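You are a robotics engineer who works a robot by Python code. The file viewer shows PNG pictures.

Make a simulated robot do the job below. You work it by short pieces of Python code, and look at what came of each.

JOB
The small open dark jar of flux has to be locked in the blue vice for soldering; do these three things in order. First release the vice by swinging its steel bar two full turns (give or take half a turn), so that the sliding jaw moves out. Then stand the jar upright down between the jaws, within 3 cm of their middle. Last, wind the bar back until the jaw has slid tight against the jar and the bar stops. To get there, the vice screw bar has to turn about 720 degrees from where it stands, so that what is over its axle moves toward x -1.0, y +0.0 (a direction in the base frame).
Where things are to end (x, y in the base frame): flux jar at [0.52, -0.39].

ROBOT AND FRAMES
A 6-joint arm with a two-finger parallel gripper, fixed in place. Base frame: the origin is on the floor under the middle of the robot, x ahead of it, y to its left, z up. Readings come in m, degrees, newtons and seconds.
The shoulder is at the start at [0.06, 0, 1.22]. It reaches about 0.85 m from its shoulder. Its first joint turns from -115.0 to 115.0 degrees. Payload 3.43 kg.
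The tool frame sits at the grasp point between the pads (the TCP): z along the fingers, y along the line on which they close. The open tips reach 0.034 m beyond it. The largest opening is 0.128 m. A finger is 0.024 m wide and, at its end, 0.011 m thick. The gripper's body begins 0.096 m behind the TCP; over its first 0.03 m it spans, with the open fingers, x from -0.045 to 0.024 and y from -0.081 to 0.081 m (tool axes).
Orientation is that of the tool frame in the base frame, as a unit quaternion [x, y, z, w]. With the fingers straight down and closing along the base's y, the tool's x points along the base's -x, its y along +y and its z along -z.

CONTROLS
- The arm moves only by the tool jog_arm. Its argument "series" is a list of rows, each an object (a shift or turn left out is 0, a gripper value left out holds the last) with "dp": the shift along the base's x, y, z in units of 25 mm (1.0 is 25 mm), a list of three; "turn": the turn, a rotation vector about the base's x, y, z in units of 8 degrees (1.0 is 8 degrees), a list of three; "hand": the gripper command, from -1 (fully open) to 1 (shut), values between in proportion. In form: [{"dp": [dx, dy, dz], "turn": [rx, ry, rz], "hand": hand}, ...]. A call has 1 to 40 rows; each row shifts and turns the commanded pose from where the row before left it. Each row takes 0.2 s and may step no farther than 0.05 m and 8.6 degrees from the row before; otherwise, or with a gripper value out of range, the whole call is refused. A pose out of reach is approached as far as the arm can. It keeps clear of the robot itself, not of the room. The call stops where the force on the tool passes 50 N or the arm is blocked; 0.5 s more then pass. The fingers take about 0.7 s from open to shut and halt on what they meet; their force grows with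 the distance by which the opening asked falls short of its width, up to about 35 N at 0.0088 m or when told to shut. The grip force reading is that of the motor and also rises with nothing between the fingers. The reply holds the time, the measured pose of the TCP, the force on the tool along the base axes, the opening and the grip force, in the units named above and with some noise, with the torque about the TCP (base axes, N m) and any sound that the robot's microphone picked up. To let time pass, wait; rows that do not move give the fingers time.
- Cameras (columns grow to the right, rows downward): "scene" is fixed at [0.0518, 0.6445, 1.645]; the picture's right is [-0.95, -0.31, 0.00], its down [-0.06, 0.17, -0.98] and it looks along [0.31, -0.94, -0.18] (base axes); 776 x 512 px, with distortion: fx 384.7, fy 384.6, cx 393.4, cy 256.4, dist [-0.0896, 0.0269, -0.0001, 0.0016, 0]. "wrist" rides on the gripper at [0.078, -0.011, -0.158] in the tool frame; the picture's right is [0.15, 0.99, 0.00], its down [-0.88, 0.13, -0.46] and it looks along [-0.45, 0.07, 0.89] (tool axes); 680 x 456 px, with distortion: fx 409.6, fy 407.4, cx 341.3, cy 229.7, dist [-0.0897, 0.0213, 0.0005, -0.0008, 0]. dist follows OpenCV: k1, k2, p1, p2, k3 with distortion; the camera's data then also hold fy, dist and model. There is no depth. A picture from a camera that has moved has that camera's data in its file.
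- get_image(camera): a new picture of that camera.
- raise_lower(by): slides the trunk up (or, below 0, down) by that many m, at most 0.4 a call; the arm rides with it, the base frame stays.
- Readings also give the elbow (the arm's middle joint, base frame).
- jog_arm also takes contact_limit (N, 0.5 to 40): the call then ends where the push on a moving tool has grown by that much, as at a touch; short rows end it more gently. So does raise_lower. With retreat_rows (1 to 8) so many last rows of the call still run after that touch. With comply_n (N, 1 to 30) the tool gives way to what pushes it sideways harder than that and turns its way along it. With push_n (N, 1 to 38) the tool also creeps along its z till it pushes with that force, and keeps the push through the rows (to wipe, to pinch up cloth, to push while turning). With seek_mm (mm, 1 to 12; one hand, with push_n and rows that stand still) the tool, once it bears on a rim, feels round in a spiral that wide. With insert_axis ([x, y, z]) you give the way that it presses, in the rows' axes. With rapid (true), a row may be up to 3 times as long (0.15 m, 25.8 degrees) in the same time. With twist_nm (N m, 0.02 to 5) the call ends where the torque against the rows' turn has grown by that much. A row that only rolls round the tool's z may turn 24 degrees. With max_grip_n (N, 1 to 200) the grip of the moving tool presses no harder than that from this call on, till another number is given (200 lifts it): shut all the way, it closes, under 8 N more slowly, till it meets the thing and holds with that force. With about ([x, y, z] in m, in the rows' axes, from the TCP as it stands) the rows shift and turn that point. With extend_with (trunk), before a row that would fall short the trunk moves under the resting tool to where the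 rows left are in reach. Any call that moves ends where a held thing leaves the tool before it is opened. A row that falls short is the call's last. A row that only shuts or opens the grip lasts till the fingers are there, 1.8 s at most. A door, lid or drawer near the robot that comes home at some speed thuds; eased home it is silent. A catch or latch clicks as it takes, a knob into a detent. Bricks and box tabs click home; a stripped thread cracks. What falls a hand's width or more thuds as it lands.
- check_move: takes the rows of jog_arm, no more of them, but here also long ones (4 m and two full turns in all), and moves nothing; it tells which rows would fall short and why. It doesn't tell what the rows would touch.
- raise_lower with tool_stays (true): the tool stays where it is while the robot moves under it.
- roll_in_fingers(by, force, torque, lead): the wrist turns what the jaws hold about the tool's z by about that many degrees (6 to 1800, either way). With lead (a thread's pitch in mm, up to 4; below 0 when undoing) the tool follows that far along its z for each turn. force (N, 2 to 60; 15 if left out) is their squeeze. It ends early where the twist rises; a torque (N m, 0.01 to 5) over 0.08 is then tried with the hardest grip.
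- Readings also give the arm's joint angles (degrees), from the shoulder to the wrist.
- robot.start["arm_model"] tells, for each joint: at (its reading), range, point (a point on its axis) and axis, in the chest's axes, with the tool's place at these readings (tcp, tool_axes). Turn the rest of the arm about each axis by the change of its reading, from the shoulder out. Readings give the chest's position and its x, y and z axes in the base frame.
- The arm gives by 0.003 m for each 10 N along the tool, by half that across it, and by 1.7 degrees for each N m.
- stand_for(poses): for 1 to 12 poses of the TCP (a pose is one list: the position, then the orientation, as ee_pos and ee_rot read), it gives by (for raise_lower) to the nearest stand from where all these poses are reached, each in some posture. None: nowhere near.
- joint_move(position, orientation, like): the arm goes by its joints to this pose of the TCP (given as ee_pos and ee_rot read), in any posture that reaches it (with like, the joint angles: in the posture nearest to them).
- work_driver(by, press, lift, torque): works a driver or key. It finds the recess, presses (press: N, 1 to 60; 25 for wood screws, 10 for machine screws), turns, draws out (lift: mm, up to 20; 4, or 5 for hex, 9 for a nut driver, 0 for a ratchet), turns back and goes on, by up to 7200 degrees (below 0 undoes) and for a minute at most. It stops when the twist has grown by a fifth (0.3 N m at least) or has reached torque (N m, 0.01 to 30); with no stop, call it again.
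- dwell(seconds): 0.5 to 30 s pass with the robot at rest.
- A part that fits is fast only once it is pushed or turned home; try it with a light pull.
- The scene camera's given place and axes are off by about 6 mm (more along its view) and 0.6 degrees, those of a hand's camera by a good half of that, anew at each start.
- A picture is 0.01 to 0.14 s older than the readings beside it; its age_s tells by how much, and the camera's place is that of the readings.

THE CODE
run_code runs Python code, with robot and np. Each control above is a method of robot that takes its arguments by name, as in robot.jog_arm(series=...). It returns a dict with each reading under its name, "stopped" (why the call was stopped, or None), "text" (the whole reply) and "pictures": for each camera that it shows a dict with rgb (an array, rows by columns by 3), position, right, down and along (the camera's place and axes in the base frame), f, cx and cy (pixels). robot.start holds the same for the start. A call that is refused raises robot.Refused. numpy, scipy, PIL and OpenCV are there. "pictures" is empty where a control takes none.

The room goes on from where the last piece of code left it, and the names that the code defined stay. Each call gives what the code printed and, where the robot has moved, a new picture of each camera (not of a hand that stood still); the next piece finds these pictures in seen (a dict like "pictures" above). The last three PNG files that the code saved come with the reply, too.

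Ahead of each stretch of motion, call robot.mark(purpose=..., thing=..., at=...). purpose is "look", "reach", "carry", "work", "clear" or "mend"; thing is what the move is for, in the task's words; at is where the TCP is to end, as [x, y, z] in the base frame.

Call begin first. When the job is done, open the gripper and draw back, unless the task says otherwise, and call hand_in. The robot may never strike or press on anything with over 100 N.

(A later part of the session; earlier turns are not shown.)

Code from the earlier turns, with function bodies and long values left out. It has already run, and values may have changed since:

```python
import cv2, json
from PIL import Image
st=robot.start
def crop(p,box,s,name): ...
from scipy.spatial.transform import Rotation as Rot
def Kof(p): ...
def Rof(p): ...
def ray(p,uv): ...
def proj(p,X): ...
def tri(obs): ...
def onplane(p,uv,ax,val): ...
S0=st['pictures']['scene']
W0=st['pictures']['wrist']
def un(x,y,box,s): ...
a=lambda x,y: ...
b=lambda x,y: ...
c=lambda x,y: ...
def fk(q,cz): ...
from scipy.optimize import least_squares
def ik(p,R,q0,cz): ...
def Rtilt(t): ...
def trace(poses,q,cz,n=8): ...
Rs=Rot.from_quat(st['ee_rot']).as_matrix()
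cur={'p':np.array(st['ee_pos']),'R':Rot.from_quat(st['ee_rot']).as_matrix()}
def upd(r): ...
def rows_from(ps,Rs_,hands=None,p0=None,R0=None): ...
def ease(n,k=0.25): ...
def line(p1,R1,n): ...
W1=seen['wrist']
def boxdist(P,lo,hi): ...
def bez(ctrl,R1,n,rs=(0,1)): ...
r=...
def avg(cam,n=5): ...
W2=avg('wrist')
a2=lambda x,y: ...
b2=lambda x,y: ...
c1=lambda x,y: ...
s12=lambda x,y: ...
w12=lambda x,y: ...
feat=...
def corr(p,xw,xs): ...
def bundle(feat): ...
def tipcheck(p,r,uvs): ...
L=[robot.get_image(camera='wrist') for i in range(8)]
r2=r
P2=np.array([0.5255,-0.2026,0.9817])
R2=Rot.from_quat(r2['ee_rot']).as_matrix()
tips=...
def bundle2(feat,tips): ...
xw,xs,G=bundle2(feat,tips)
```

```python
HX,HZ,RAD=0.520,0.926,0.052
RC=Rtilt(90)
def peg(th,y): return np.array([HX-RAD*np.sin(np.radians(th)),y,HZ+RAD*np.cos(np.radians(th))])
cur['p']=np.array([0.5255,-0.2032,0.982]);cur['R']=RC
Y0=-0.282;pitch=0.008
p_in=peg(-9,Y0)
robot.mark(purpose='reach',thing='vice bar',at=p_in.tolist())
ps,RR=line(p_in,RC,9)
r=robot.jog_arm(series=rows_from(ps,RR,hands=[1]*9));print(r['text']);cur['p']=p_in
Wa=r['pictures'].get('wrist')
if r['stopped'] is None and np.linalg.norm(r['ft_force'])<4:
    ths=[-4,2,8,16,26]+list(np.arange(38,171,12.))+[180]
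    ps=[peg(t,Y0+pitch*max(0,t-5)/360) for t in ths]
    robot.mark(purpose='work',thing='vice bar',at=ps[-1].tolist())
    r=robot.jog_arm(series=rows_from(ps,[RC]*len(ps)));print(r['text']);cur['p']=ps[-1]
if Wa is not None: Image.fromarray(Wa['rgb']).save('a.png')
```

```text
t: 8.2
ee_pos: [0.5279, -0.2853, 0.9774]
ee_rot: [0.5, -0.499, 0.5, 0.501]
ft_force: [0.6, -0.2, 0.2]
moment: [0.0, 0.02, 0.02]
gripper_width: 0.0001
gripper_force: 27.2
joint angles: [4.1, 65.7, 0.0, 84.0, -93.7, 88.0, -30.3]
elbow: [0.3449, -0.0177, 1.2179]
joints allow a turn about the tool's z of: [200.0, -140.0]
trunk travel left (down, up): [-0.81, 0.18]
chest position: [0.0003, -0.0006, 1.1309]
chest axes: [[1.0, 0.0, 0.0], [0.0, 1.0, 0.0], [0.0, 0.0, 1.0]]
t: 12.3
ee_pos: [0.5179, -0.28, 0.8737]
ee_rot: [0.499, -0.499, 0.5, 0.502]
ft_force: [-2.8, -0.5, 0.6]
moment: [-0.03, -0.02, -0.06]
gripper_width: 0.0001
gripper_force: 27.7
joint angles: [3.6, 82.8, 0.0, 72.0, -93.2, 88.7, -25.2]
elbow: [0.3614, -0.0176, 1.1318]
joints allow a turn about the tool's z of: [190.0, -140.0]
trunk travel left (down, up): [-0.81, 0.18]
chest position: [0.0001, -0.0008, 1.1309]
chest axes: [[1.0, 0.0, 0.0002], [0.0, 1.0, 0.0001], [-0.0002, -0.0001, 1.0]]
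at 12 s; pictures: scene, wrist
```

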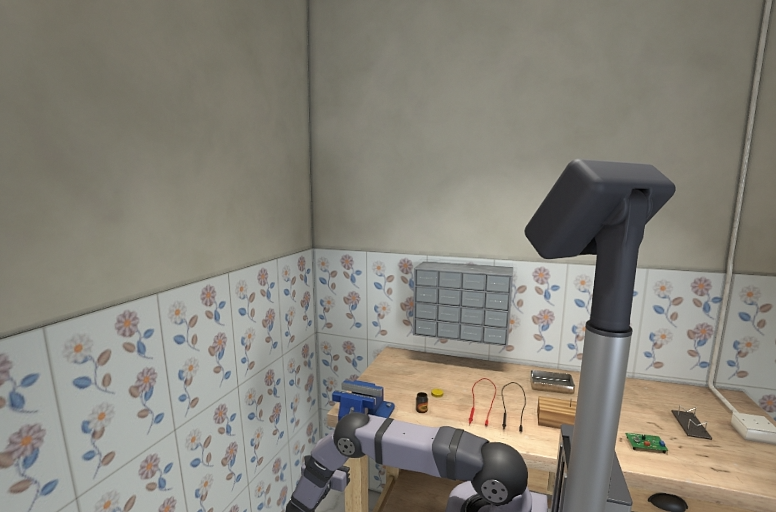

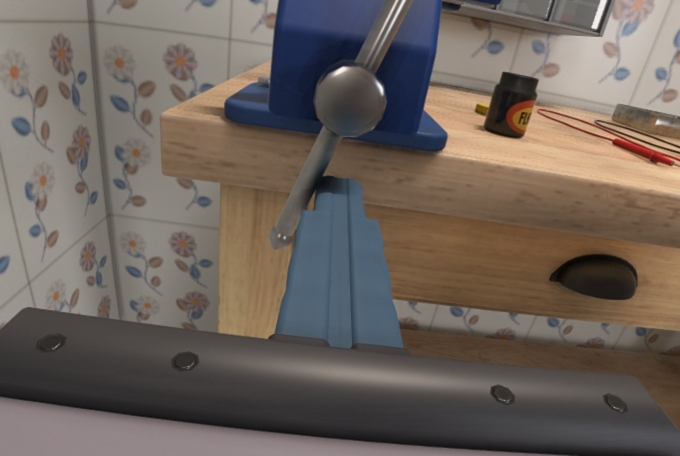

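```python
W3=avg('wrist');r3=r
print(W3['position'],fk(np.array(r['joint angles']),1.131)[0])
def overlay(p,pts,box,s,name):
    im=Image.fromarray(p['rgb']).crop(box);im=np.array(im.resize((im.width*s,im.height*s),Image.BICUBIC))
    q=corr(p,xw,xs)
    for X in pts:
        uv=proj(q,X)[0];cv2.circle(im,(int((uv[0]-box[0]+0.5)*s),int((uv[1]-box[1]+0.5)*s)),2,(255,0,0),-1)
    Image.fromarray(im).save(name)
circ=lambda y,rr=0.016:[[HX+rr*np.cos(t),y,HZ+rr*np.sin(t)] for t in np.linspace(0,6.28,24)]
overlay(W3,[G['mjlow'],G['mjlow']+[0,0.005,0],G['hub'],G['hub']+[0,0.005,0]],(250,20,460,260),4,'a.png')
overlay(W2,[G['mjlow'],G['hub']],(270,190,400,280),8,'b.png')
```

```text
[ 0.5304 -0.1184  0.9508] [ 0.51818447 -0.27985317  0.87503079]
at 12 s; pictures: a.png, b.png
```

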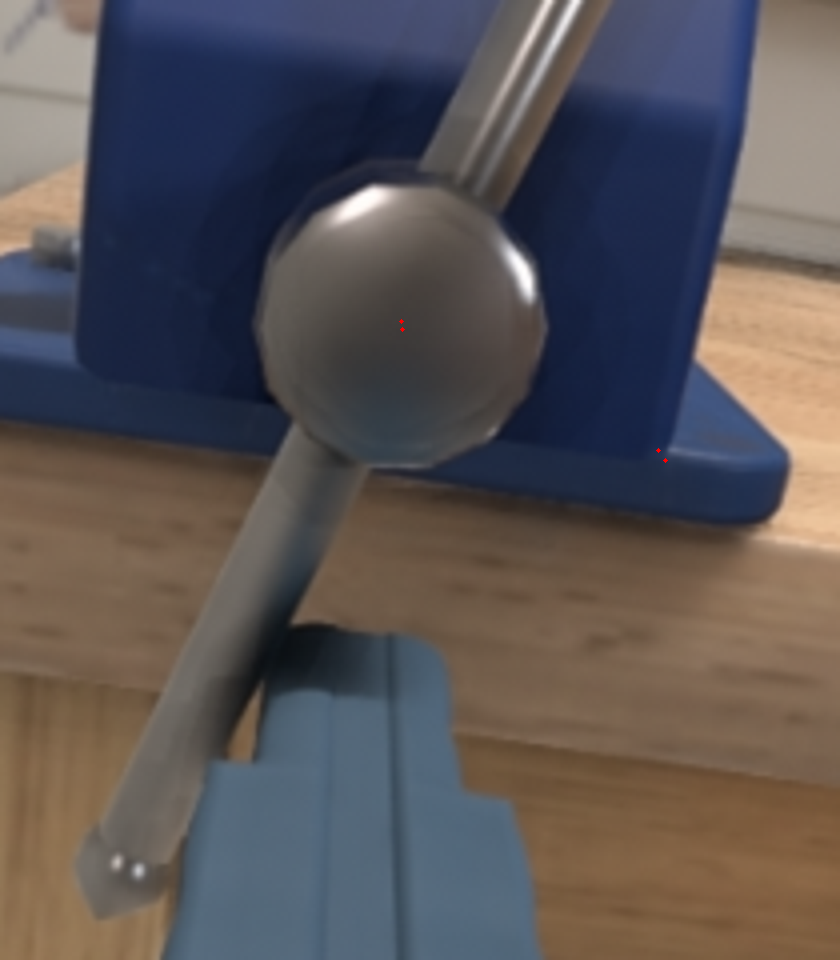

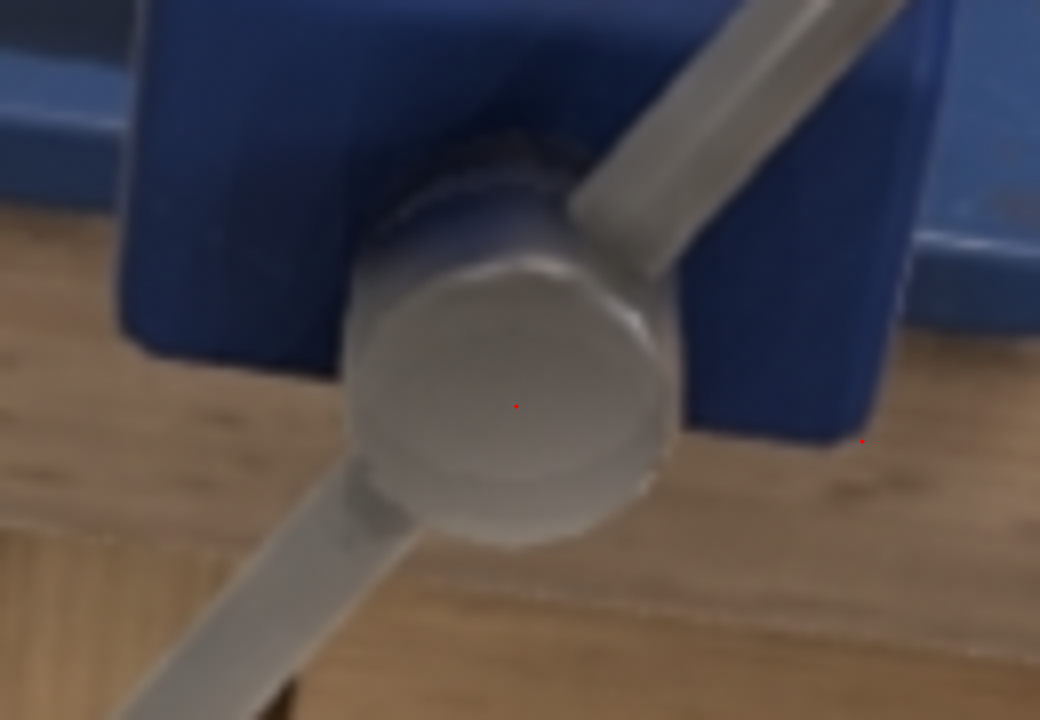

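```python
def ballfit(p,uv,RB):
    o,d=ray(corr(p,xw,xs),uv)
    oo=o[[0,2]]-[HX,HZ];dd=d[[0,2]]
    ts=np.roots([dd@dd,2*oo@dd,oo@oo-RB**2]);out=[]
    for t in ts:
        X=o+d*t.real;out.append((X.round(4),round(np.degrees(np.arctan2(-(X[0]-HX),X[2]-HZ)),1)))
    return out
for RB in (0.076,0.077):
    print(ballfit(W2,a2(665,334),RB));print(ballfit(W2,a2(138,920),RB));print(ballfit(W3,un(124,872,(250,20),4),RB))
# width of the jaw's face / hub as a range cue
for p,l,rr in [(W2,un(120,280,(270,190),8),un(885,370,(270,190),8)),(W3,un(78,310,(250,20),4),un(692,380,(250,20),4))]:
    q=corr(p,xw,xs)
    for y in(-0.323,-0.319): print(y,onplane(q,l,1,y),onplane(q,rr,1,y))
```

```text
[(array([ 0.4468, -0.4742,  0.9465]), np.float64(74.4)), (array([ 0.4817, -0.3046,  0.9917]), np.float64(30.2))]
[(array([ 0.558 , -0.3034,  0.8602]), np.float64(-150.0)), (array([ 0.5426, -0.1243,  0.9986]), np.float64(-17.3))]
[(array([ 0.5432, -0.3001,  0.8536]), np.float64(-162.2)), (array([ 0.5214, -0.0325,  1.002 ]), np.float64(-1.0))]
[(array([ 0.4452, -0.4818,  0.9444]), np.float64(76.1)), (array([ 0.4833, -0.297 ,  0.9937]), np.float64(28.5))]
[(array([ 0.5582, -0.3048,  0.8591]), np.float64(-150.3)), (array([ 0.5424, -0.1229,  0.9997]), np.float64(-16.9))]
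[(array([ 0.5434, -0.3019,  0.8526]), np.float64(-162.3)), (array([ 0.5212, -0.0307,  1.003 ]), np.float64(-0.9))]
-0.323 [ 0.5572 -0.323   0.9175] [ 0.4831 -0.323   0.9189]
-0.319 [ 0.5569 -0.319   0.9196] [ 0.4838 -0.319   0.921 ]
-0.323 [ 0.5572 -0.323   0.9177] [ 0.4815 -0.323   0.9204]
-0.319 [ 0.5566 -0.319   0.9184] [ 0.4824 -0.319   0.9211]
at 12 s; pictures: none, as the robot has not moved
```

```python
Yb=cur['p'][1];pitch=0.007
ths=180+360*ease(27,0.1)
ps=[peg(t,Yb+pitch*(t-180)/360) for t in ths]
robot.mark(purpose='work',thing='vice bar',at=ps[-1].tolist())
r=robot.jog_arm(series=rows_from(ps,[RC]*len(ps)));print(r['text']);cur['p']=ps[-1];print(cur['p'])
W4=avg('wrist');print(W4['position'])
overlay(W4,[G['mjlow']+[0,0.011,0],G['hub']+[0,0.011,0]],(250,20,460,260),4,'a.png')
```

```text
t: 18.1
ee_pos: [0.5171, -0.2711, 0.8743]
ee_rot: [0.498, -0.5, 0.5, 0.502]
ft_force: [-2.5, -0.5, 0.2]
moment: [0.0, -0.03, -0.06]
gripper_width: 0.0001
gripper_force: 27.0
joint angles: [2.5, 82.7, 0.0, 72.2, -92.3, 89.2, -25.2]
elbow: [0.3575, -0.0133, 1.1353]
joints allow a turn about the tool's z of: [190.0, -140.0]
trunk travel left (down, up): [-0.81, 0.18]
chest position: [0.0, -0.0006, 1.1309]
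chest axes: [[1.0, 0.0, 0.0003], [0.0, 1.0, 0.0], [-0.0003, 0.0, 1.0]]
[ 0.52       -0.27111111  0.874     ]
[ 0.5307 -0.1108  0.9513]
at 18 s; pictures: scene, wrist, a.png
```

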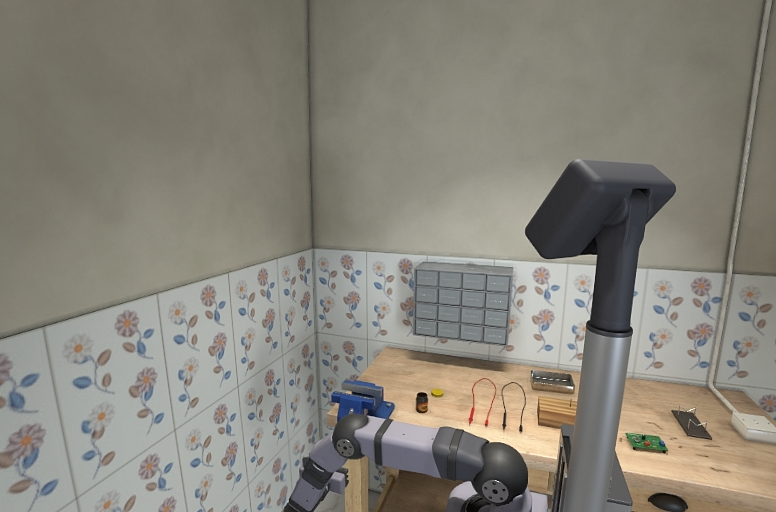

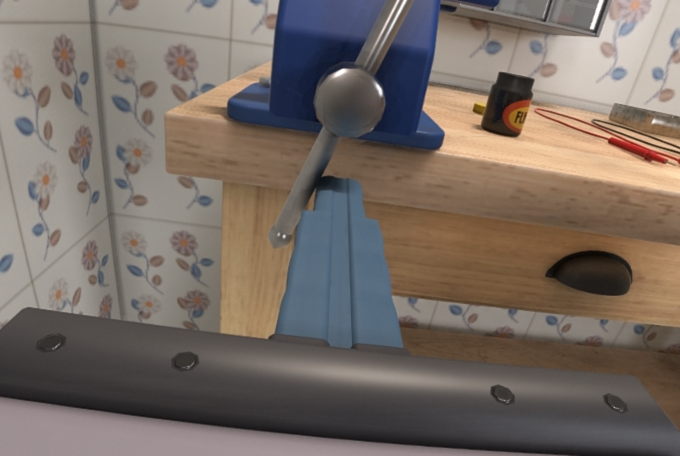

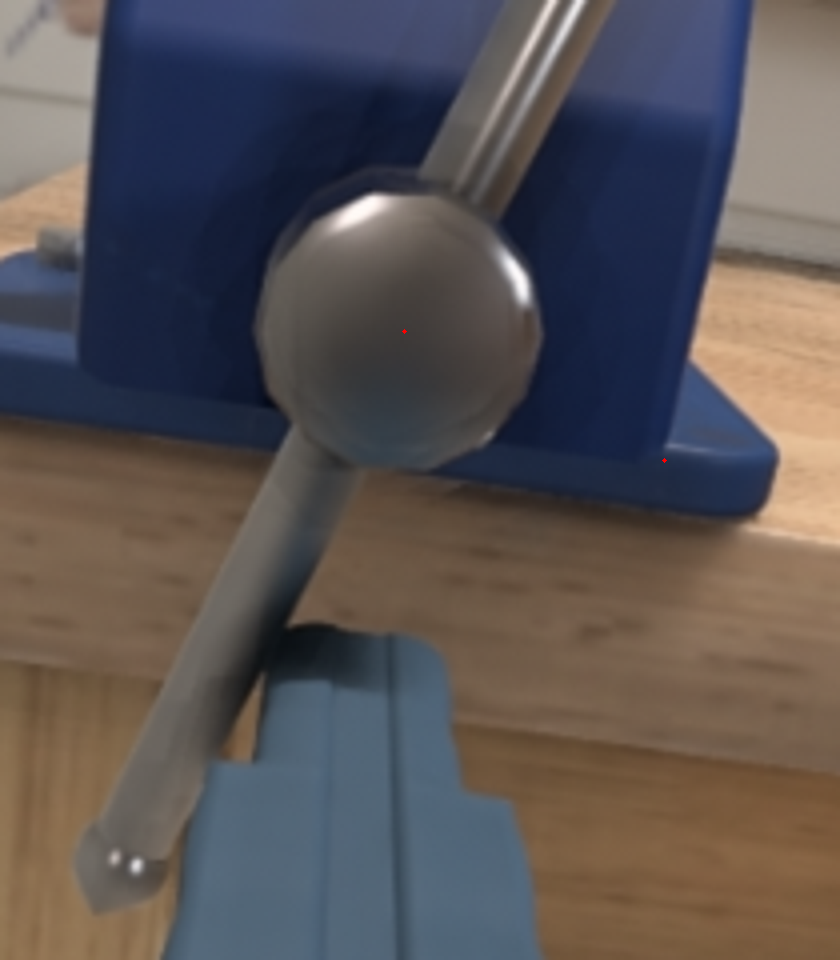

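```python
Yb=cur['p'][1];pitch=0.004
ths=540+192*ease(16,0.15)
ps=[peg(t,Yb+pitch*(t-540)/360) for t in ths]
robot.mark(purpose='work',thing='vice bar',at=ps[-1].tolist())
r=robot.jog_arm(series=rows_from(ps,[RC]*len(ps)));print(r['text']);cur['p']=ps[-1];print(cur['p'])
W5=avg('wrist');print(W5['position'])
def jarpts(x,y,zb,zs,zt,rb,rn):
    return [[x+rr*np.cos(t),y+rr*np.sin(t),z] for z,rr in((zb,rb),(zs,rb),(zt,rn)) for t in np.linspace(0,6.28,28)]
J=jarpts(0.3417,-0.5466,0.878,0.925,0.938,0.021,0.018)
overlay(W3,J,(470,60,550,150),9,'a.png');overlay(W1,J,(50,100,150,185),9,'b.png');overlay(W2,J,(435,140,505,215),10,'c.png')
```

```text
t: 21.6
ee_pos: [0.5098, -0.2691, 0.975]
ee_rot: [0.5, -0.499, 0.502, 0.5]
ft_force: [2.2, 0.9, 0.7]
moment: [0.01, -0.04, 0.04]
gripper_width: 0.0001
gripper_force: 26.8
joint angles: [2.2, 63.6, 0.0, 89.8, -92.4, 89.0, -26.4]
elbow: [0.3411, -0.0123, 1.2321]
joints allow a turn about the tool's z of: [190.0, -140.0]
trunk travel left (down, up): [-0.81, 0.18]
chest position: [0.0007, -0.0006, 1.131]
chest axes: [[1.0, 0.0, -0.0004], [0.0, 1.0, 0.0], [0.0004, 0.0, 1.0]]
[ 0.50918859 -0.26897778  0.97686368]
[ 0.5206 -0.1078  1.0521]
at 22 s; pictures: scene, wrist, a.png, b.png, c.png
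```

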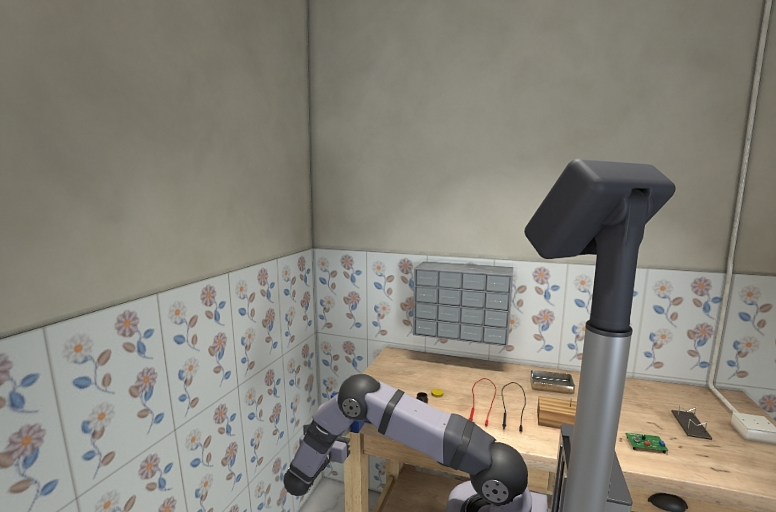

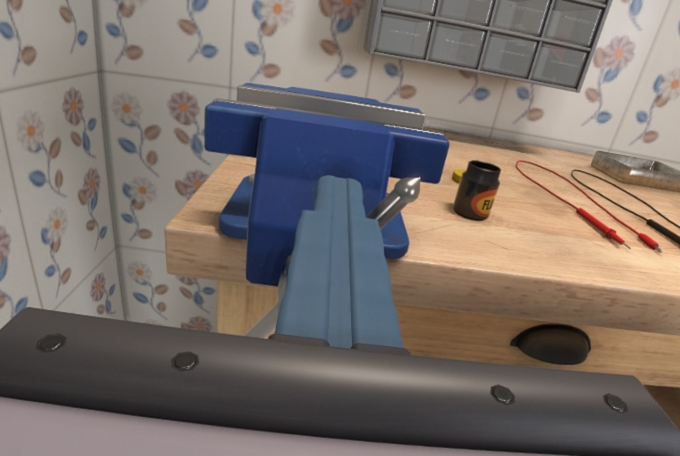

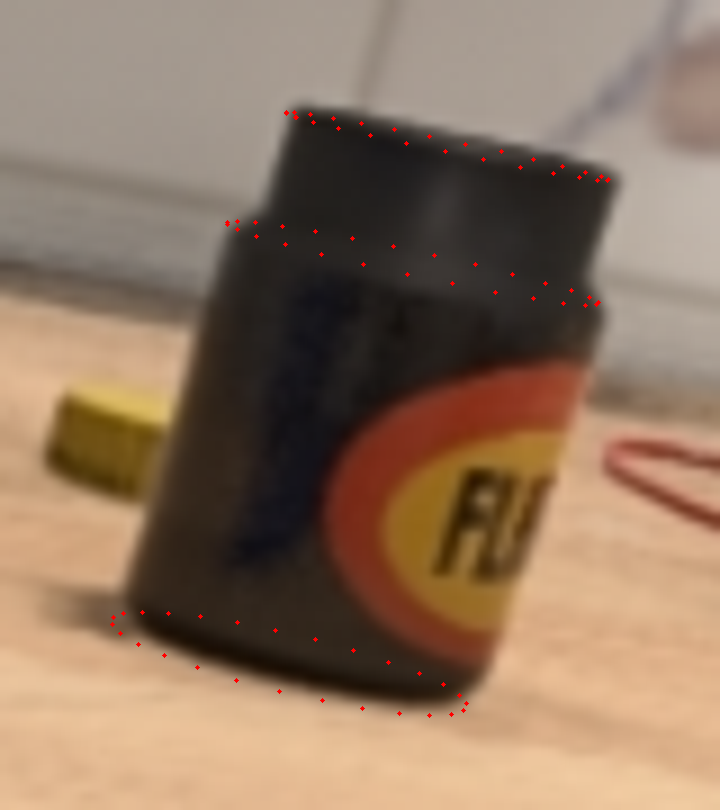

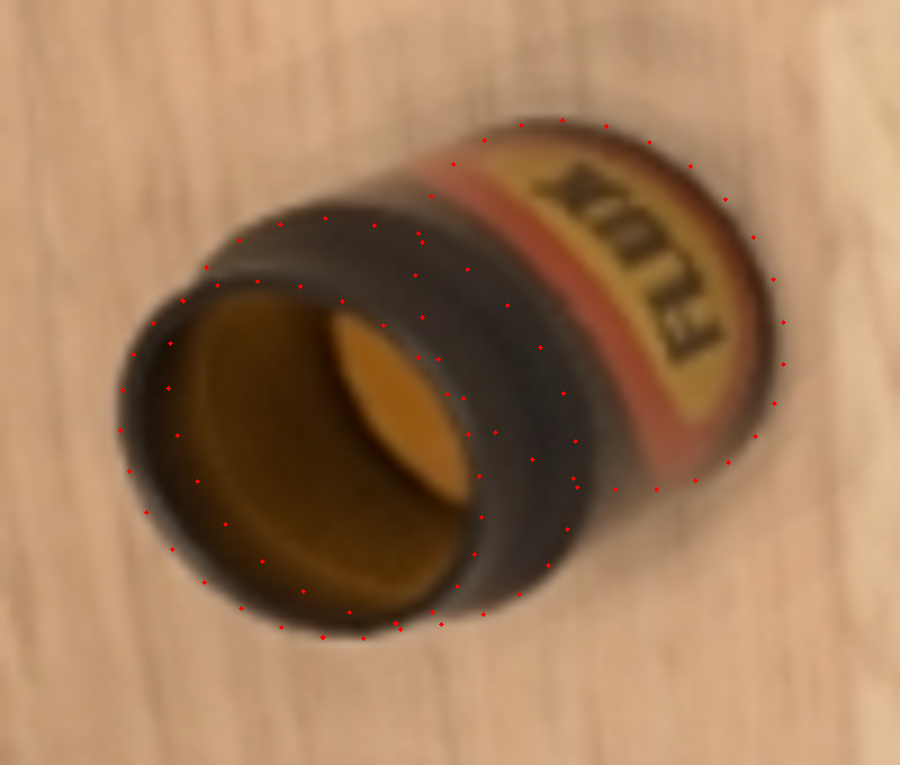

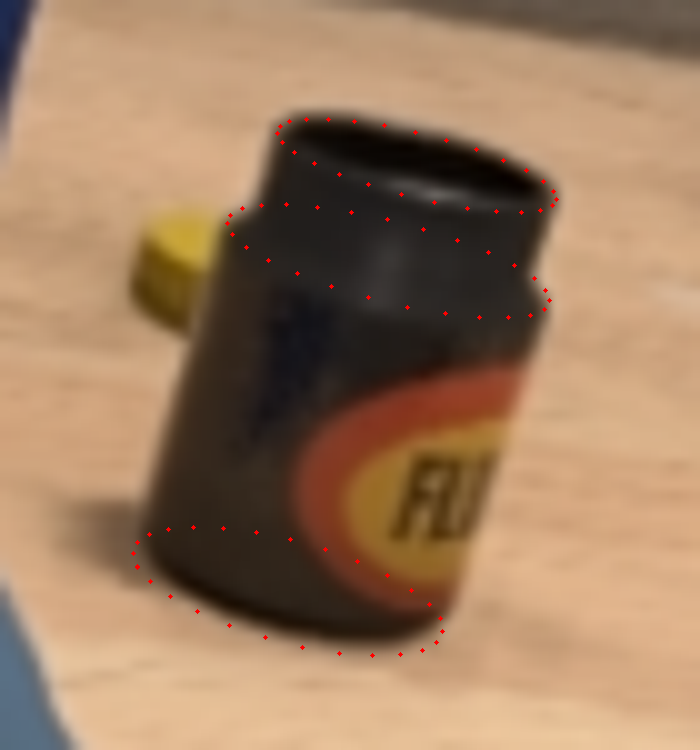

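```python
RG=Rtilt(25);zt=RG[:,2]
JAR=np.array([0.341,-0.5466,0.880])
tip=JAR+[0,-0.013*np.tan(np.radians(25)),0.018];PG=tip-0.034*zt;PRE=PG-0.075*zt
print(PG,PRE)
save=dict(cur)
p_out=cur['p']+[0.004,0.024,0.004]
pre_ps=[cur['p']+[0.002,0.004,0.001],cur['p']+[0.0035,0.012,0.002],p_out]
cur['p']=p_out
ps,RR=bez([[0.51,-0.18,1.03],[0.34,-0.30,1.13],PRE],RG,19,rs=(0.03,0.9))
cur.update(save)
ps=pre_ps+ps;RR=[RC]*3+RR
hands=[1]*6+list(np.linspace(1,-0.2,10))+[-0.2]*6
def toolpts(p,R,h):
    w=(1-h)/2*0.128/2
    P=[[sx*0.012,sy*(w+0.012),z] for sx in(-1,1) for sy in(-1,1) for z in(0.034,0,-0.05)]+[[x,sy*0.081,-0.096] for x in(-0.045,0.024) for sy in(-1,1)]
    return p+np.array(P)@R.T
def clear(p,R,h):
    T=toolpts(p,R,h)
    return min(min(boxdist(t,[0.445,-0.53,0.87],[0.595,-0.31,1.005]),boxdist(t,[0.47,-0.31,0.85],[0.57,-0.285,1.003])) for t in T)
print([round(clear(p,R,h),3) for p,R,h in zip(ps,RR,hands)])
rows=rows_from(ps,RR,hands);print(max(np.linalg.norm(x['dp']) for x in rows),max(np.linalg.norm(x['turn']) for x in rows));print(robot.check_move(series=rows)['text'])
q=np.array(r['joint angles'])
for p,R in list(zip(ps,RR))[::2]:
    q,e=ik(p,R,q,1.131);print(p.round(3),q.round(0))
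```

```text
[ 0.341      -0.53829298  0.92881446] [ 0.341      -0.50659661  0.99678755]
[np.float64(0.0), np.float64(0.0), np.float64(0.006), np.float64(0.011), np.float64(0.018), np.float64(0.025), np.float64(0.024), np.float64(0.022), np.float64(0.025), np.float64(0.029), np.float64(0.03), np.float64(0.034), np.float64(0.037), np.float64(0.039), np.float64(0.04), np.float64(0.041), np.float64(0.046), np.float64(0.05), np.float64(0.052), np.float64(0.053), np.float64(0.054), np.float64(0.054)]
1.0482980702589801 0.5998733222976085
every row is in reach
[ 0.511 -0.265  0.978] [  2.  64.   0.  89. -92.  89. -27.]
[ 0.513 -0.245  0.981] [ -1.  63.   0.  89. -89.  90. -28.]
[ 0.509 -0.232  0.994] [ -2.  60.   0.  92. -87.  90. -28.]
[ 0.483 -0.23   1.024] [ -2.  47.   0. 103. -84.  84. -30.]
[ 0.445 -0.255  1.049] [  2.  33.   0. 114. -82.  73. -35.]
[ 0.411 -0.292  1.061] [ 11.  22.   0. 120. -80.  62. -44.]
[ 0.383 -0.336  1.063] [ 23.  16.   0. 120. -74.  49. -58.]
[ 0.362 -0.383  1.054] [ 35.  16.   0. 114. -61.  39. -79.]
[ 0.348 -0.431  1.037] [  46.   22.    0.  103.  -40.   37. -107.]
[ 0.342 -0.475  1.016] [  53.   32.    0.   89.  -23.   42. -128.]
[ 0.341 -0.501  1.   ] [  55.   36.    0.   83.  -22.   41. -130.]
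at 22 s; pictures: scene, wrist
```

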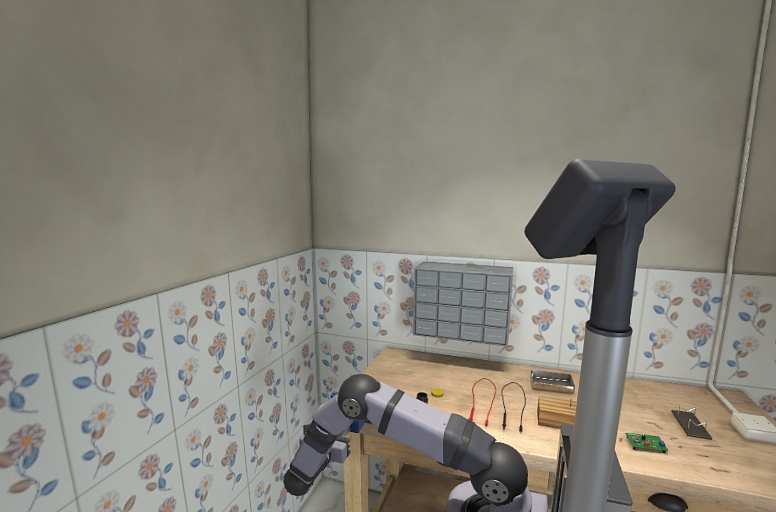

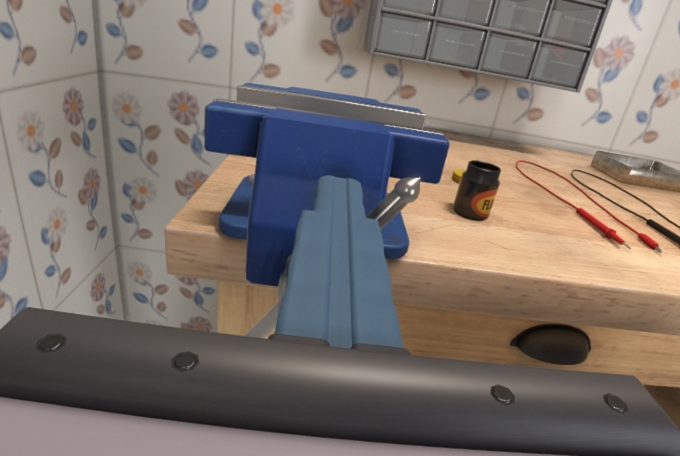

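```python
robot.mark(purpose='reach',thing='flux jar',at=PG.tolist())
r=robot.jog_arm(series=rows);print(r['text']);cur['p']=PRE.copy();cur['R']=RG
W6=avg('wrist');r6=r;print(W6['position'],fk(np.array(r['joint angles']),r['chest position'][2])[0])
J=jarpts(0.341,-0.5466,0.880,0.924,0.939,0.0212,0.018)
overlay(W6,J,(240,100,440,300),4,'a.png')
```

```text
t: 26.5
ee_pos: [0.3395, -0.5055, 0.9951]
ee_rot: [-0.69, 0.69, -0.152, -0.155]
ft_force: [-0.1, 0.6, 0.2]
moment: [0.01, 0.0, -0.05]
gripper_width: 0.0767
gripper_force: 0.1
joint angles: [54.9, 37.3, 0.0, 82.7, -22.1, 41.1, -130.5]
elbow: [0.1822, -0.1679, 1.3464]
joints allow a turn about the tool's z of: [300.0, -40.0]
trunk travel left (down, up): [-0.81, 0.18]
chest position: [0.0002, -0.0006, 1.131]
chest axes: [[1.0, 0.0, 0.0001], [0.0, 1.0, 0.0], [-0.0001, 0.0, 1.0]]
[ 0.3515 -0.5062  1.1728] [ 0.33998806 -0.50611873  0.99783928]
at 26 s; pictures: scene, wrist, a.png
```

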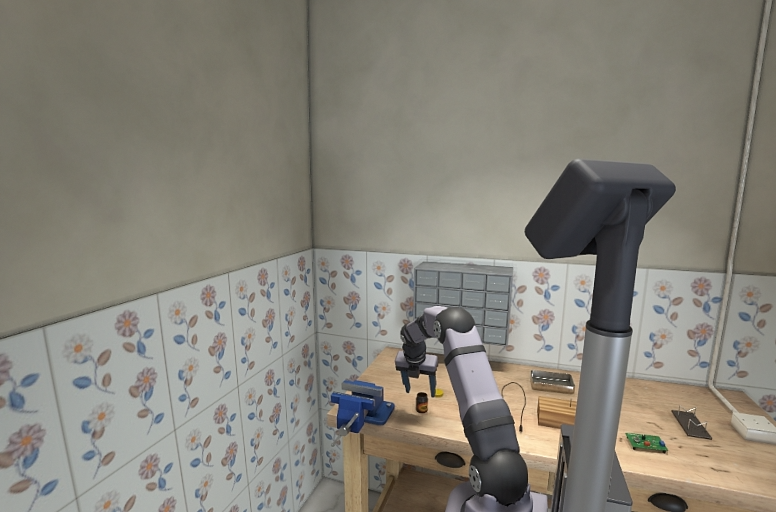

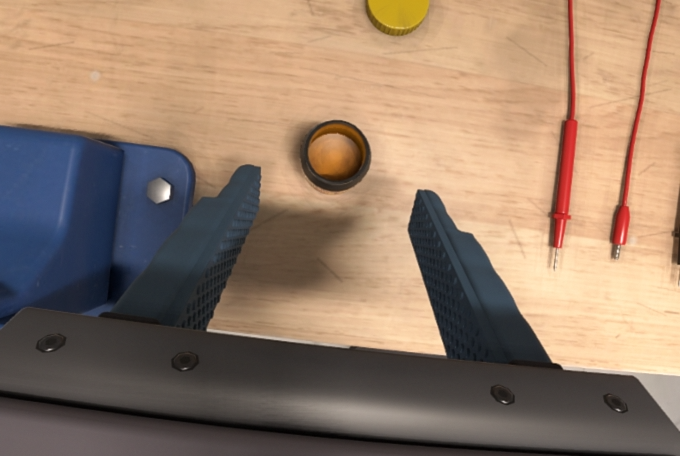

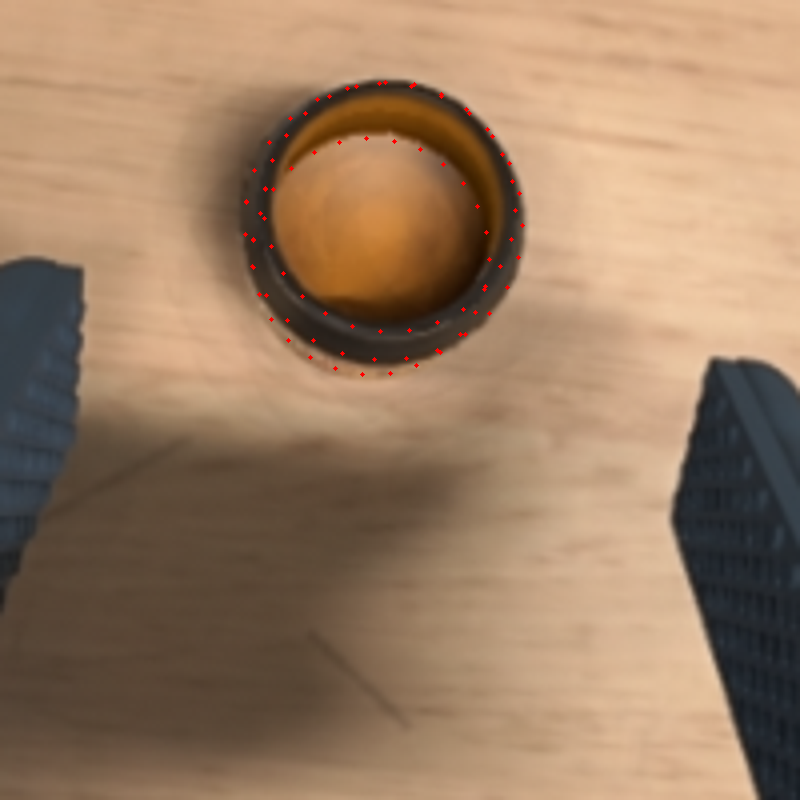

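```python
cur['p']=np.array([0.340,-0.506,0.9963])
ps,RR=line(PG,RG,8)
rows=rows_from(ps,RR,hands=list(np.linspace(-0.2,0.05,8)))
r=robot.jog_arm(series=rows);print(r['text']);cur['p']=PG.copy()
if r['stopped'] is None and np.linalg.norm(r['ft_force'])<3:
    r=robot.jog_arm(series=[{'hand':1}],max_grip_n=16);print(r['text'])
W7=avg('wrist');r7=r
overlay(W7,J,(240,120,440,320),4,'a.png')
```

```text
t: 28.8
ee_pos: [0.3412, -0.5392, 0.9282]
ee_rot: [0.691, -0.69, 0.153, 0.153]
ft_force: [-0.2, -1.0, 0.7]
moment: [-0.01, -0.05, -0.01]
gripper_width: 0.0613
gripper_force: 0.1
joint angles: [57.1, 48.9, 0.0, 75.5, -22.5, 36.4, -131.2]
elbow: [0.1938, -0.2079, 1.2989]
joints allow a turn about the tool's z of: [300.0, -40.0]
trunk travel left (down, up): [-0.81, 0.18]
chest position: [0.0003, -0.0006, 1.131]
chest axes: [[1.0, 0.0, 0.0], [0.0, 1.0, 0.0], [0.0, 0.0, 1.0]]
t: 30.1
ee_pos: [0.3414, -0.5392, 0.9283]
ee_rot: [0.691, -0.69, 0.153, 0.153]
ft_force: [0.6, -0.1, 0.0]
mean force: [-0.22, -0.2, -0.06]
moment: [-0.01, 0.01, -0.01]
gripper_width: 0.0423
gripper_force: 13.2
joint angles: [57.0, 48.9, 0.0, 75.5, -22.5, 36.4, -131.2]
elbow: [0.1938, -0.2079, 1.2989]
joints allow a turn about the tool's z of: [300.0, -40.0]
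trunk travel left (down, up): [-0.81, 0.18]
chest position: [0.0003, -0.0006, 1.131]
chest axes: [[1.0, 0.0, 0.0], [0.0, 1.0, 0.0], [0.0, 0.0, 1.0]]
at 30 s; pictures: scene, wrist, a.png
```

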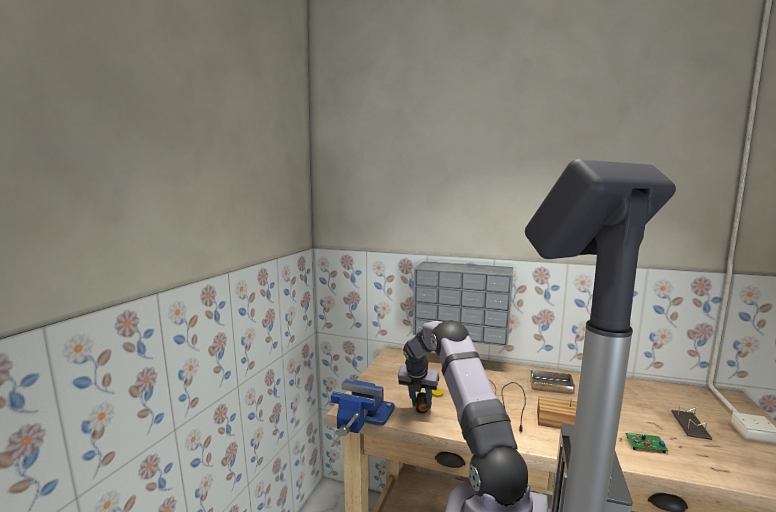

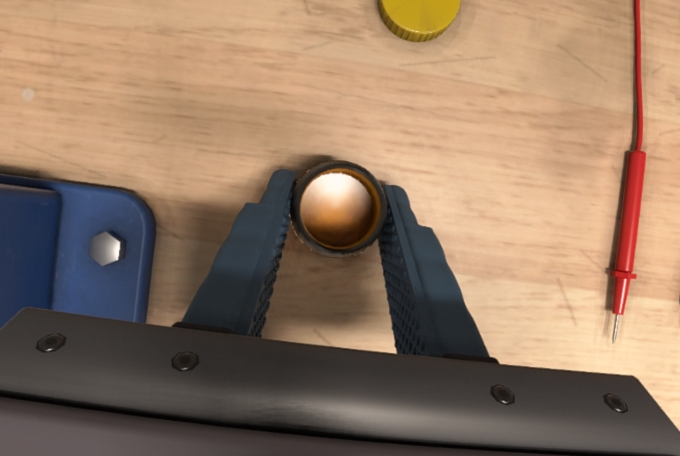

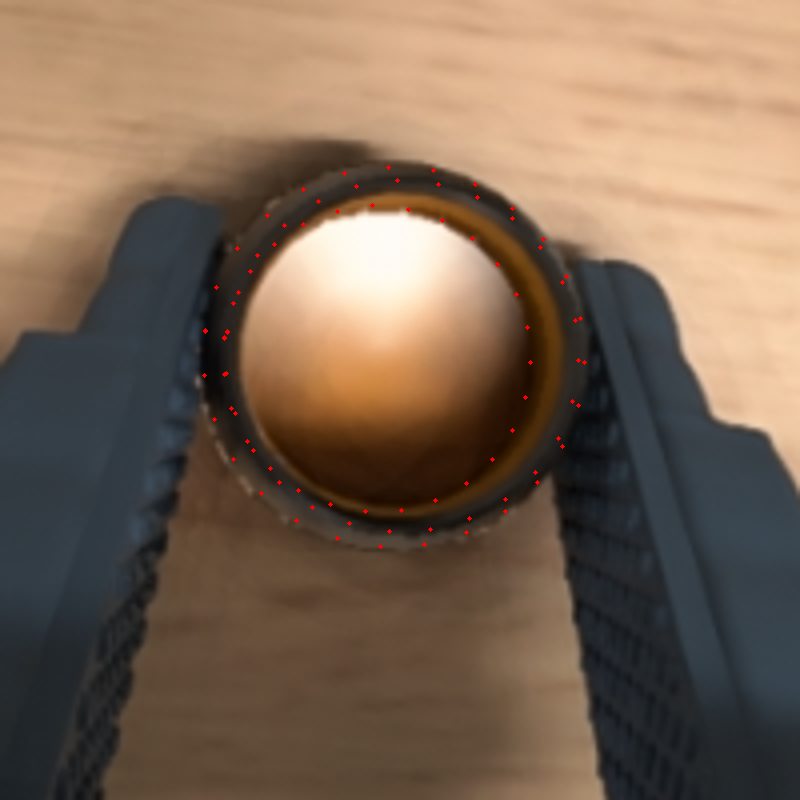

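```python
cur['p']=np.array([0.3413,-0.5390,0.9284]);OFF=JAR-cur['p'];print(OFF)
OV=np.array([0.520,-0.385,1.072])
ps,RR=bez([[0.341,-0.535,1.07],[0.41,-0.42,1.12],OV],RG,20)
def jclear(p):
    T=np.vstack([toolpts(p,RG,0.34),np.array(jarpts(*(p+OFF)[:2],(p+OFF)[2],(p+OFF)[2]+0.044,(p+OFF)[2]+0.059,0.0215,0.018))])
    return min(boxdist(t,[0.445,-0.56,0.87],[0.595,-0.31,1.005]) for t in T)
cl=[round(float(jclear(p)),3) for p in ps];print(cl)
rows=rows_from(ps,RR);ck=robot.check_move(series=rows)['text'];print(ck)
if min(cl)>0.015 and 'every row' in ck:
    robot.mark(purpose='carry',thing='flux jar',at=[0.52,-0.389,0.995])
    r=robot.jog_arm(series=rows);print(r['text']);cur['p']=OV.copy()
    W8=avg('wrist');r8=r;print(W8['position'],fk(np.array(r['joint angles']),r['chest position'][2])[0])
    pts=[[x,y,1.004] for x in np.linspace(0.45,0.59,15) for y in(-0.420,-0.364)]
    overlay(W8,pts,(160,80,520,330),3,'a.png')
```

```text
[-0.0003 -0.0076 -0.0484]
[0.023, 0.023, 0.029, 0.041, 0.058, 0.06, 0.054, 0.046, 0.04, 0.038, 0.035, 0.033, 0.035, 0.036, 0.035, 0.032, 0.028, 0.024, 0.021, 0.019]
every row is in reach
t: 34.6
ee_pos: [0.5222, -0.3844, 1.0739]
ee_rot: [0.691, -0.69, 0.153, 0.153]
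ft_force: [1.1, 0.0, -0.4]
moment: [0.0, 0.02, 0.02]
gripper_width: 0.0421
gripper_force: 13.8
joint angles: [31.1, 44.8, 0.0, 54.5, -22.7, 68.7, -115.1]
elbow: [0.2597, -0.1204, 1.3178]
joints allow a turn about the tool's z of: [280.0, -50.0]
trunk travel left (down, up): [-0.81, 0.18]
chest position: [0.0002, -0.0005, 1.131]
chest axes: [[1.0, 0.0, 0.0001], [0.0, 1.0, -0.0001], [-0.0001, 0.0001, 1.0]]
[ 0.5336 -0.3858  1.2504] [ 0.52197817 -0.3839547   1.07494474]
at 35 s; pictures: scene, wrist, a.png
```

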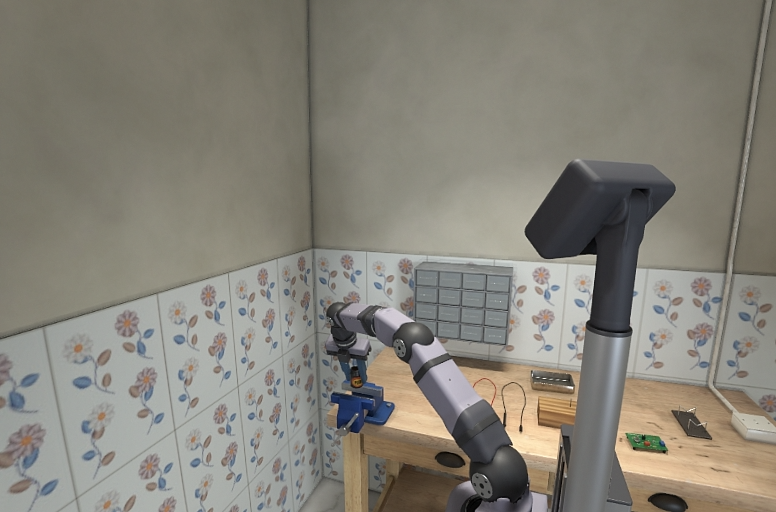

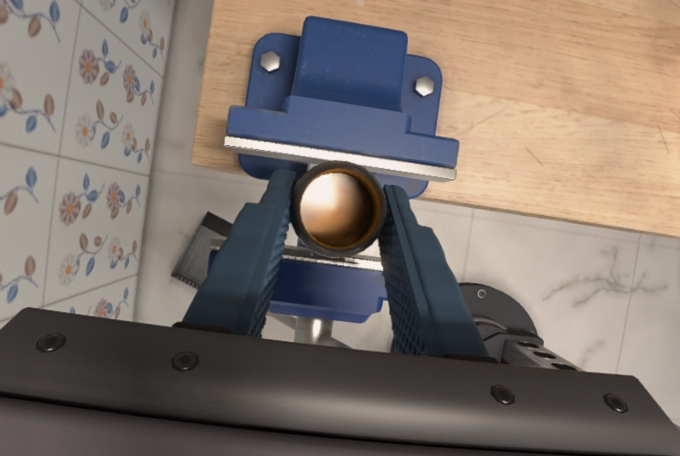

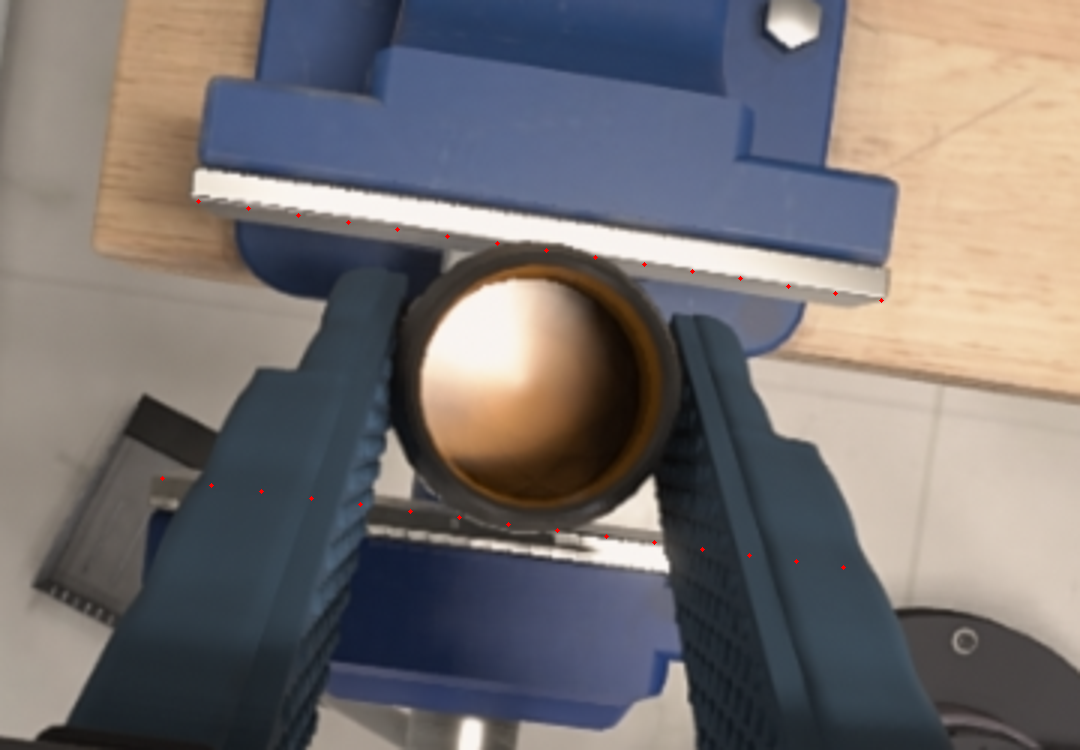

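```python
q0=corr(W0,xw,xs)
for z in (0.945,0.95,0.955): print(z,onplane(q0,b(600,480),2,z),onplane(q0,b(600,585),2,z))
cur['p']=np.array([0.5221,-0.3842,1.0744])
ps,RR=bez([[0.520,-0.3865,1.055],[0.520,-0.3865,1.03],[0.520,-0.3890,1.009]],RG,9)
r=robot.jog_arm(series=rows_from(ps,RR));print(r['text']);cur['p']=ps[-1]
if r['stopped'] is None and np.linalg.norm(r['ft_force'])<3:
    rows=[{'dp':[0,-0.0002/0.025 if i<4 else 0,-0.002/0.025]} for i in range(11)]
    r=robot.jog_arm(series=rows,contact_limit=2.5);print(r['text'])
W9=avg('wrist');r9=r;print(W9['position'],fk(np.array(r['joint angles']),r['chest position'][2])[0])
crop(W9,(200,110,480,310),4,'a.png')
```

```text
0.945 [ 0.4992 -0.4071  0.945 ] [ 0.5391 -0.4054  0.945 ]
0.95 [ 0.4959 -0.4063  0.95  ] [ 0.5353 -0.4046  0.95  ]
0.955 [ 0.4925 -0.4055  0.955 ] [ 0.5314 -0.4038  0.955 ]
t: 36.6
ee_pos: [0.519, -0.3894, 1.0066]
ee_rot: [0.691, -0.69, 0.153, 0.153]
ft_force: [-0.5, 0.1, -0.3]
moment: [-0.01, 0.02, 0.0]
gripper_width: 0.0421
gripper_force: 13.2
joint angles: [31.8, 47.5, 0.0, 62.4, -24.7, 58.8, -111.1]
elbow: [0.2649, -0.1295, 1.3054]
joints allow a turn about the tool's z of: [280.0, -60.0]
trunk travel left (down, up): [-0.81, 0.18]
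chest position: [0.0003, -0.0006, 1.131]
chest axes: [[1.0, 0.0, 0.0], [0.0, 1.0, 0.0], [0.0, 0.0, 1.0]]
t: 39.2
ee_pos: [0.5193, -0.39, 0.9904]
ee_rot: [0.691, -0.69, 0.153, 0.153]
ft_force: [-0.3, -0.6, -0.2]
moment: [-0.02, 0.03, 0.01]
gripper_width: 0.0421
gripper_force: 13.9
joint angles: [32.0, 48.6, 0.0, 63.4, -25.2, 56.7, -110.2]
elbow: [0.2705, -0.1323, 1.2991]
joints allow a turn about the tool's z of: [280.0, -60.0]
trunk travel left (down, up): [-0.81, 0.18]
chest position: [0.0003, -0.0006, 1.1309]
chest axes: [[1.0, 0.0, 0.0], [0.0, 1.0, 0.0], [0.0, 0.0, 1.0]]
stopped in row 10: the force on the tool changed by as much as was asked; the commanded pose now lies on the row's line, as far along as the tool got
[ 0.5319 -0.3933  1.1669] [ 0.51870008 -0.39182965  0.99232084]
at 39 s; pictures: scene, wrist, a.png
```

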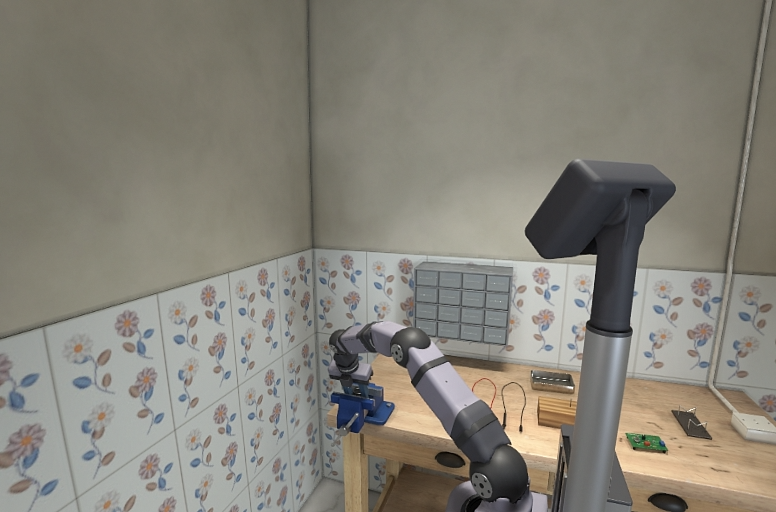

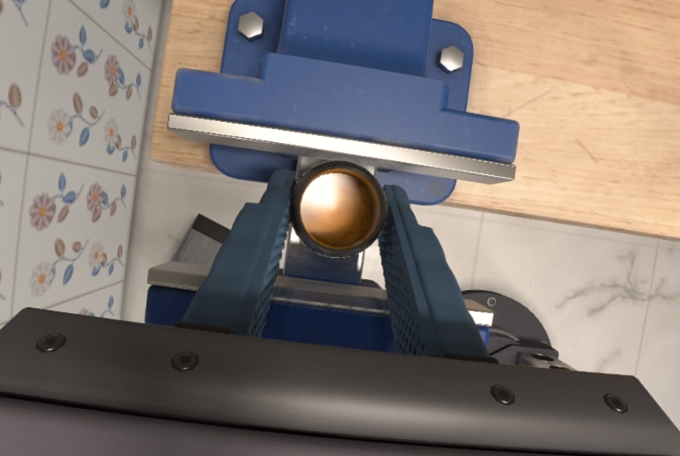

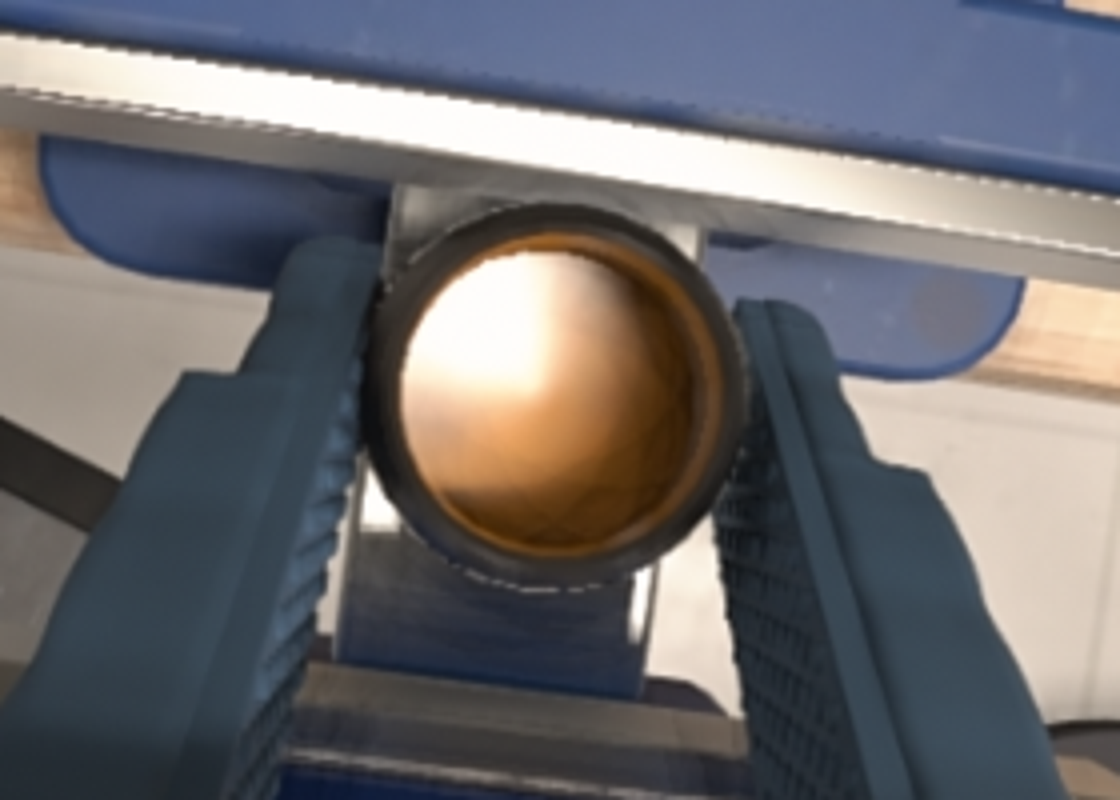

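```python
cur['p']=np.array([0.5192,-0.3905,0.991])
UP=cur['p']-0.075*zt
robot.mark(purpose='clear',thing='flux jar',at=UP.tolist())
ps,RR=line(UP,RG,7)
rows=[{'hand':0.0}]+rows_from(ps,RR)
r=robot.jog_arm(series=rows[:1]);print(r['gripper_width'],r['ft_force'],r['stopped'])
if r['gripper_width']>0.055:
    r=robot.jog_arm(series=rows[1:]);print(r['text']);cur['p']=UP.copy()
W10=avg('wrist');r10=r
overlay(W10,jarpts(0.519,-0.398,0.943,0.987,1.002,0.0215,0.018),(220,70,460,270),4,'a.png')
```

```text
0.0643 [-1.0, 0.1, -0.8] None
t: 41.6
ee_pos: [0.5194, -0.3595, 1.0591]
ee_rot: [0.691, -0.69, 0.153, 0.153]
ft_force: [0.0, 0.2, -0.7]
moment: [-0.01, 0.01, -0.01]
gripper_width: 0.0643
gripper_force: 0.2
joint angles: [28.9, 41.1, 0.0, 63.8, -24.0, 64.4, -110.6]
elbow: [0.252, -0.1084, 1.3302]
joints allow a turn about the tool's z of: [280.0, -60.0]
trunk travel left (down, up): [-0.81, 0.18]
chest position: [0.0003, -0.0006, 1.1309]
chest axes: [[1.0, 0.0, 0.0], [0.0, 1.0, 0.0], [0.0, 0.0, 1.0]]
at 42 s; pictures: scene, wrist, a.png
```

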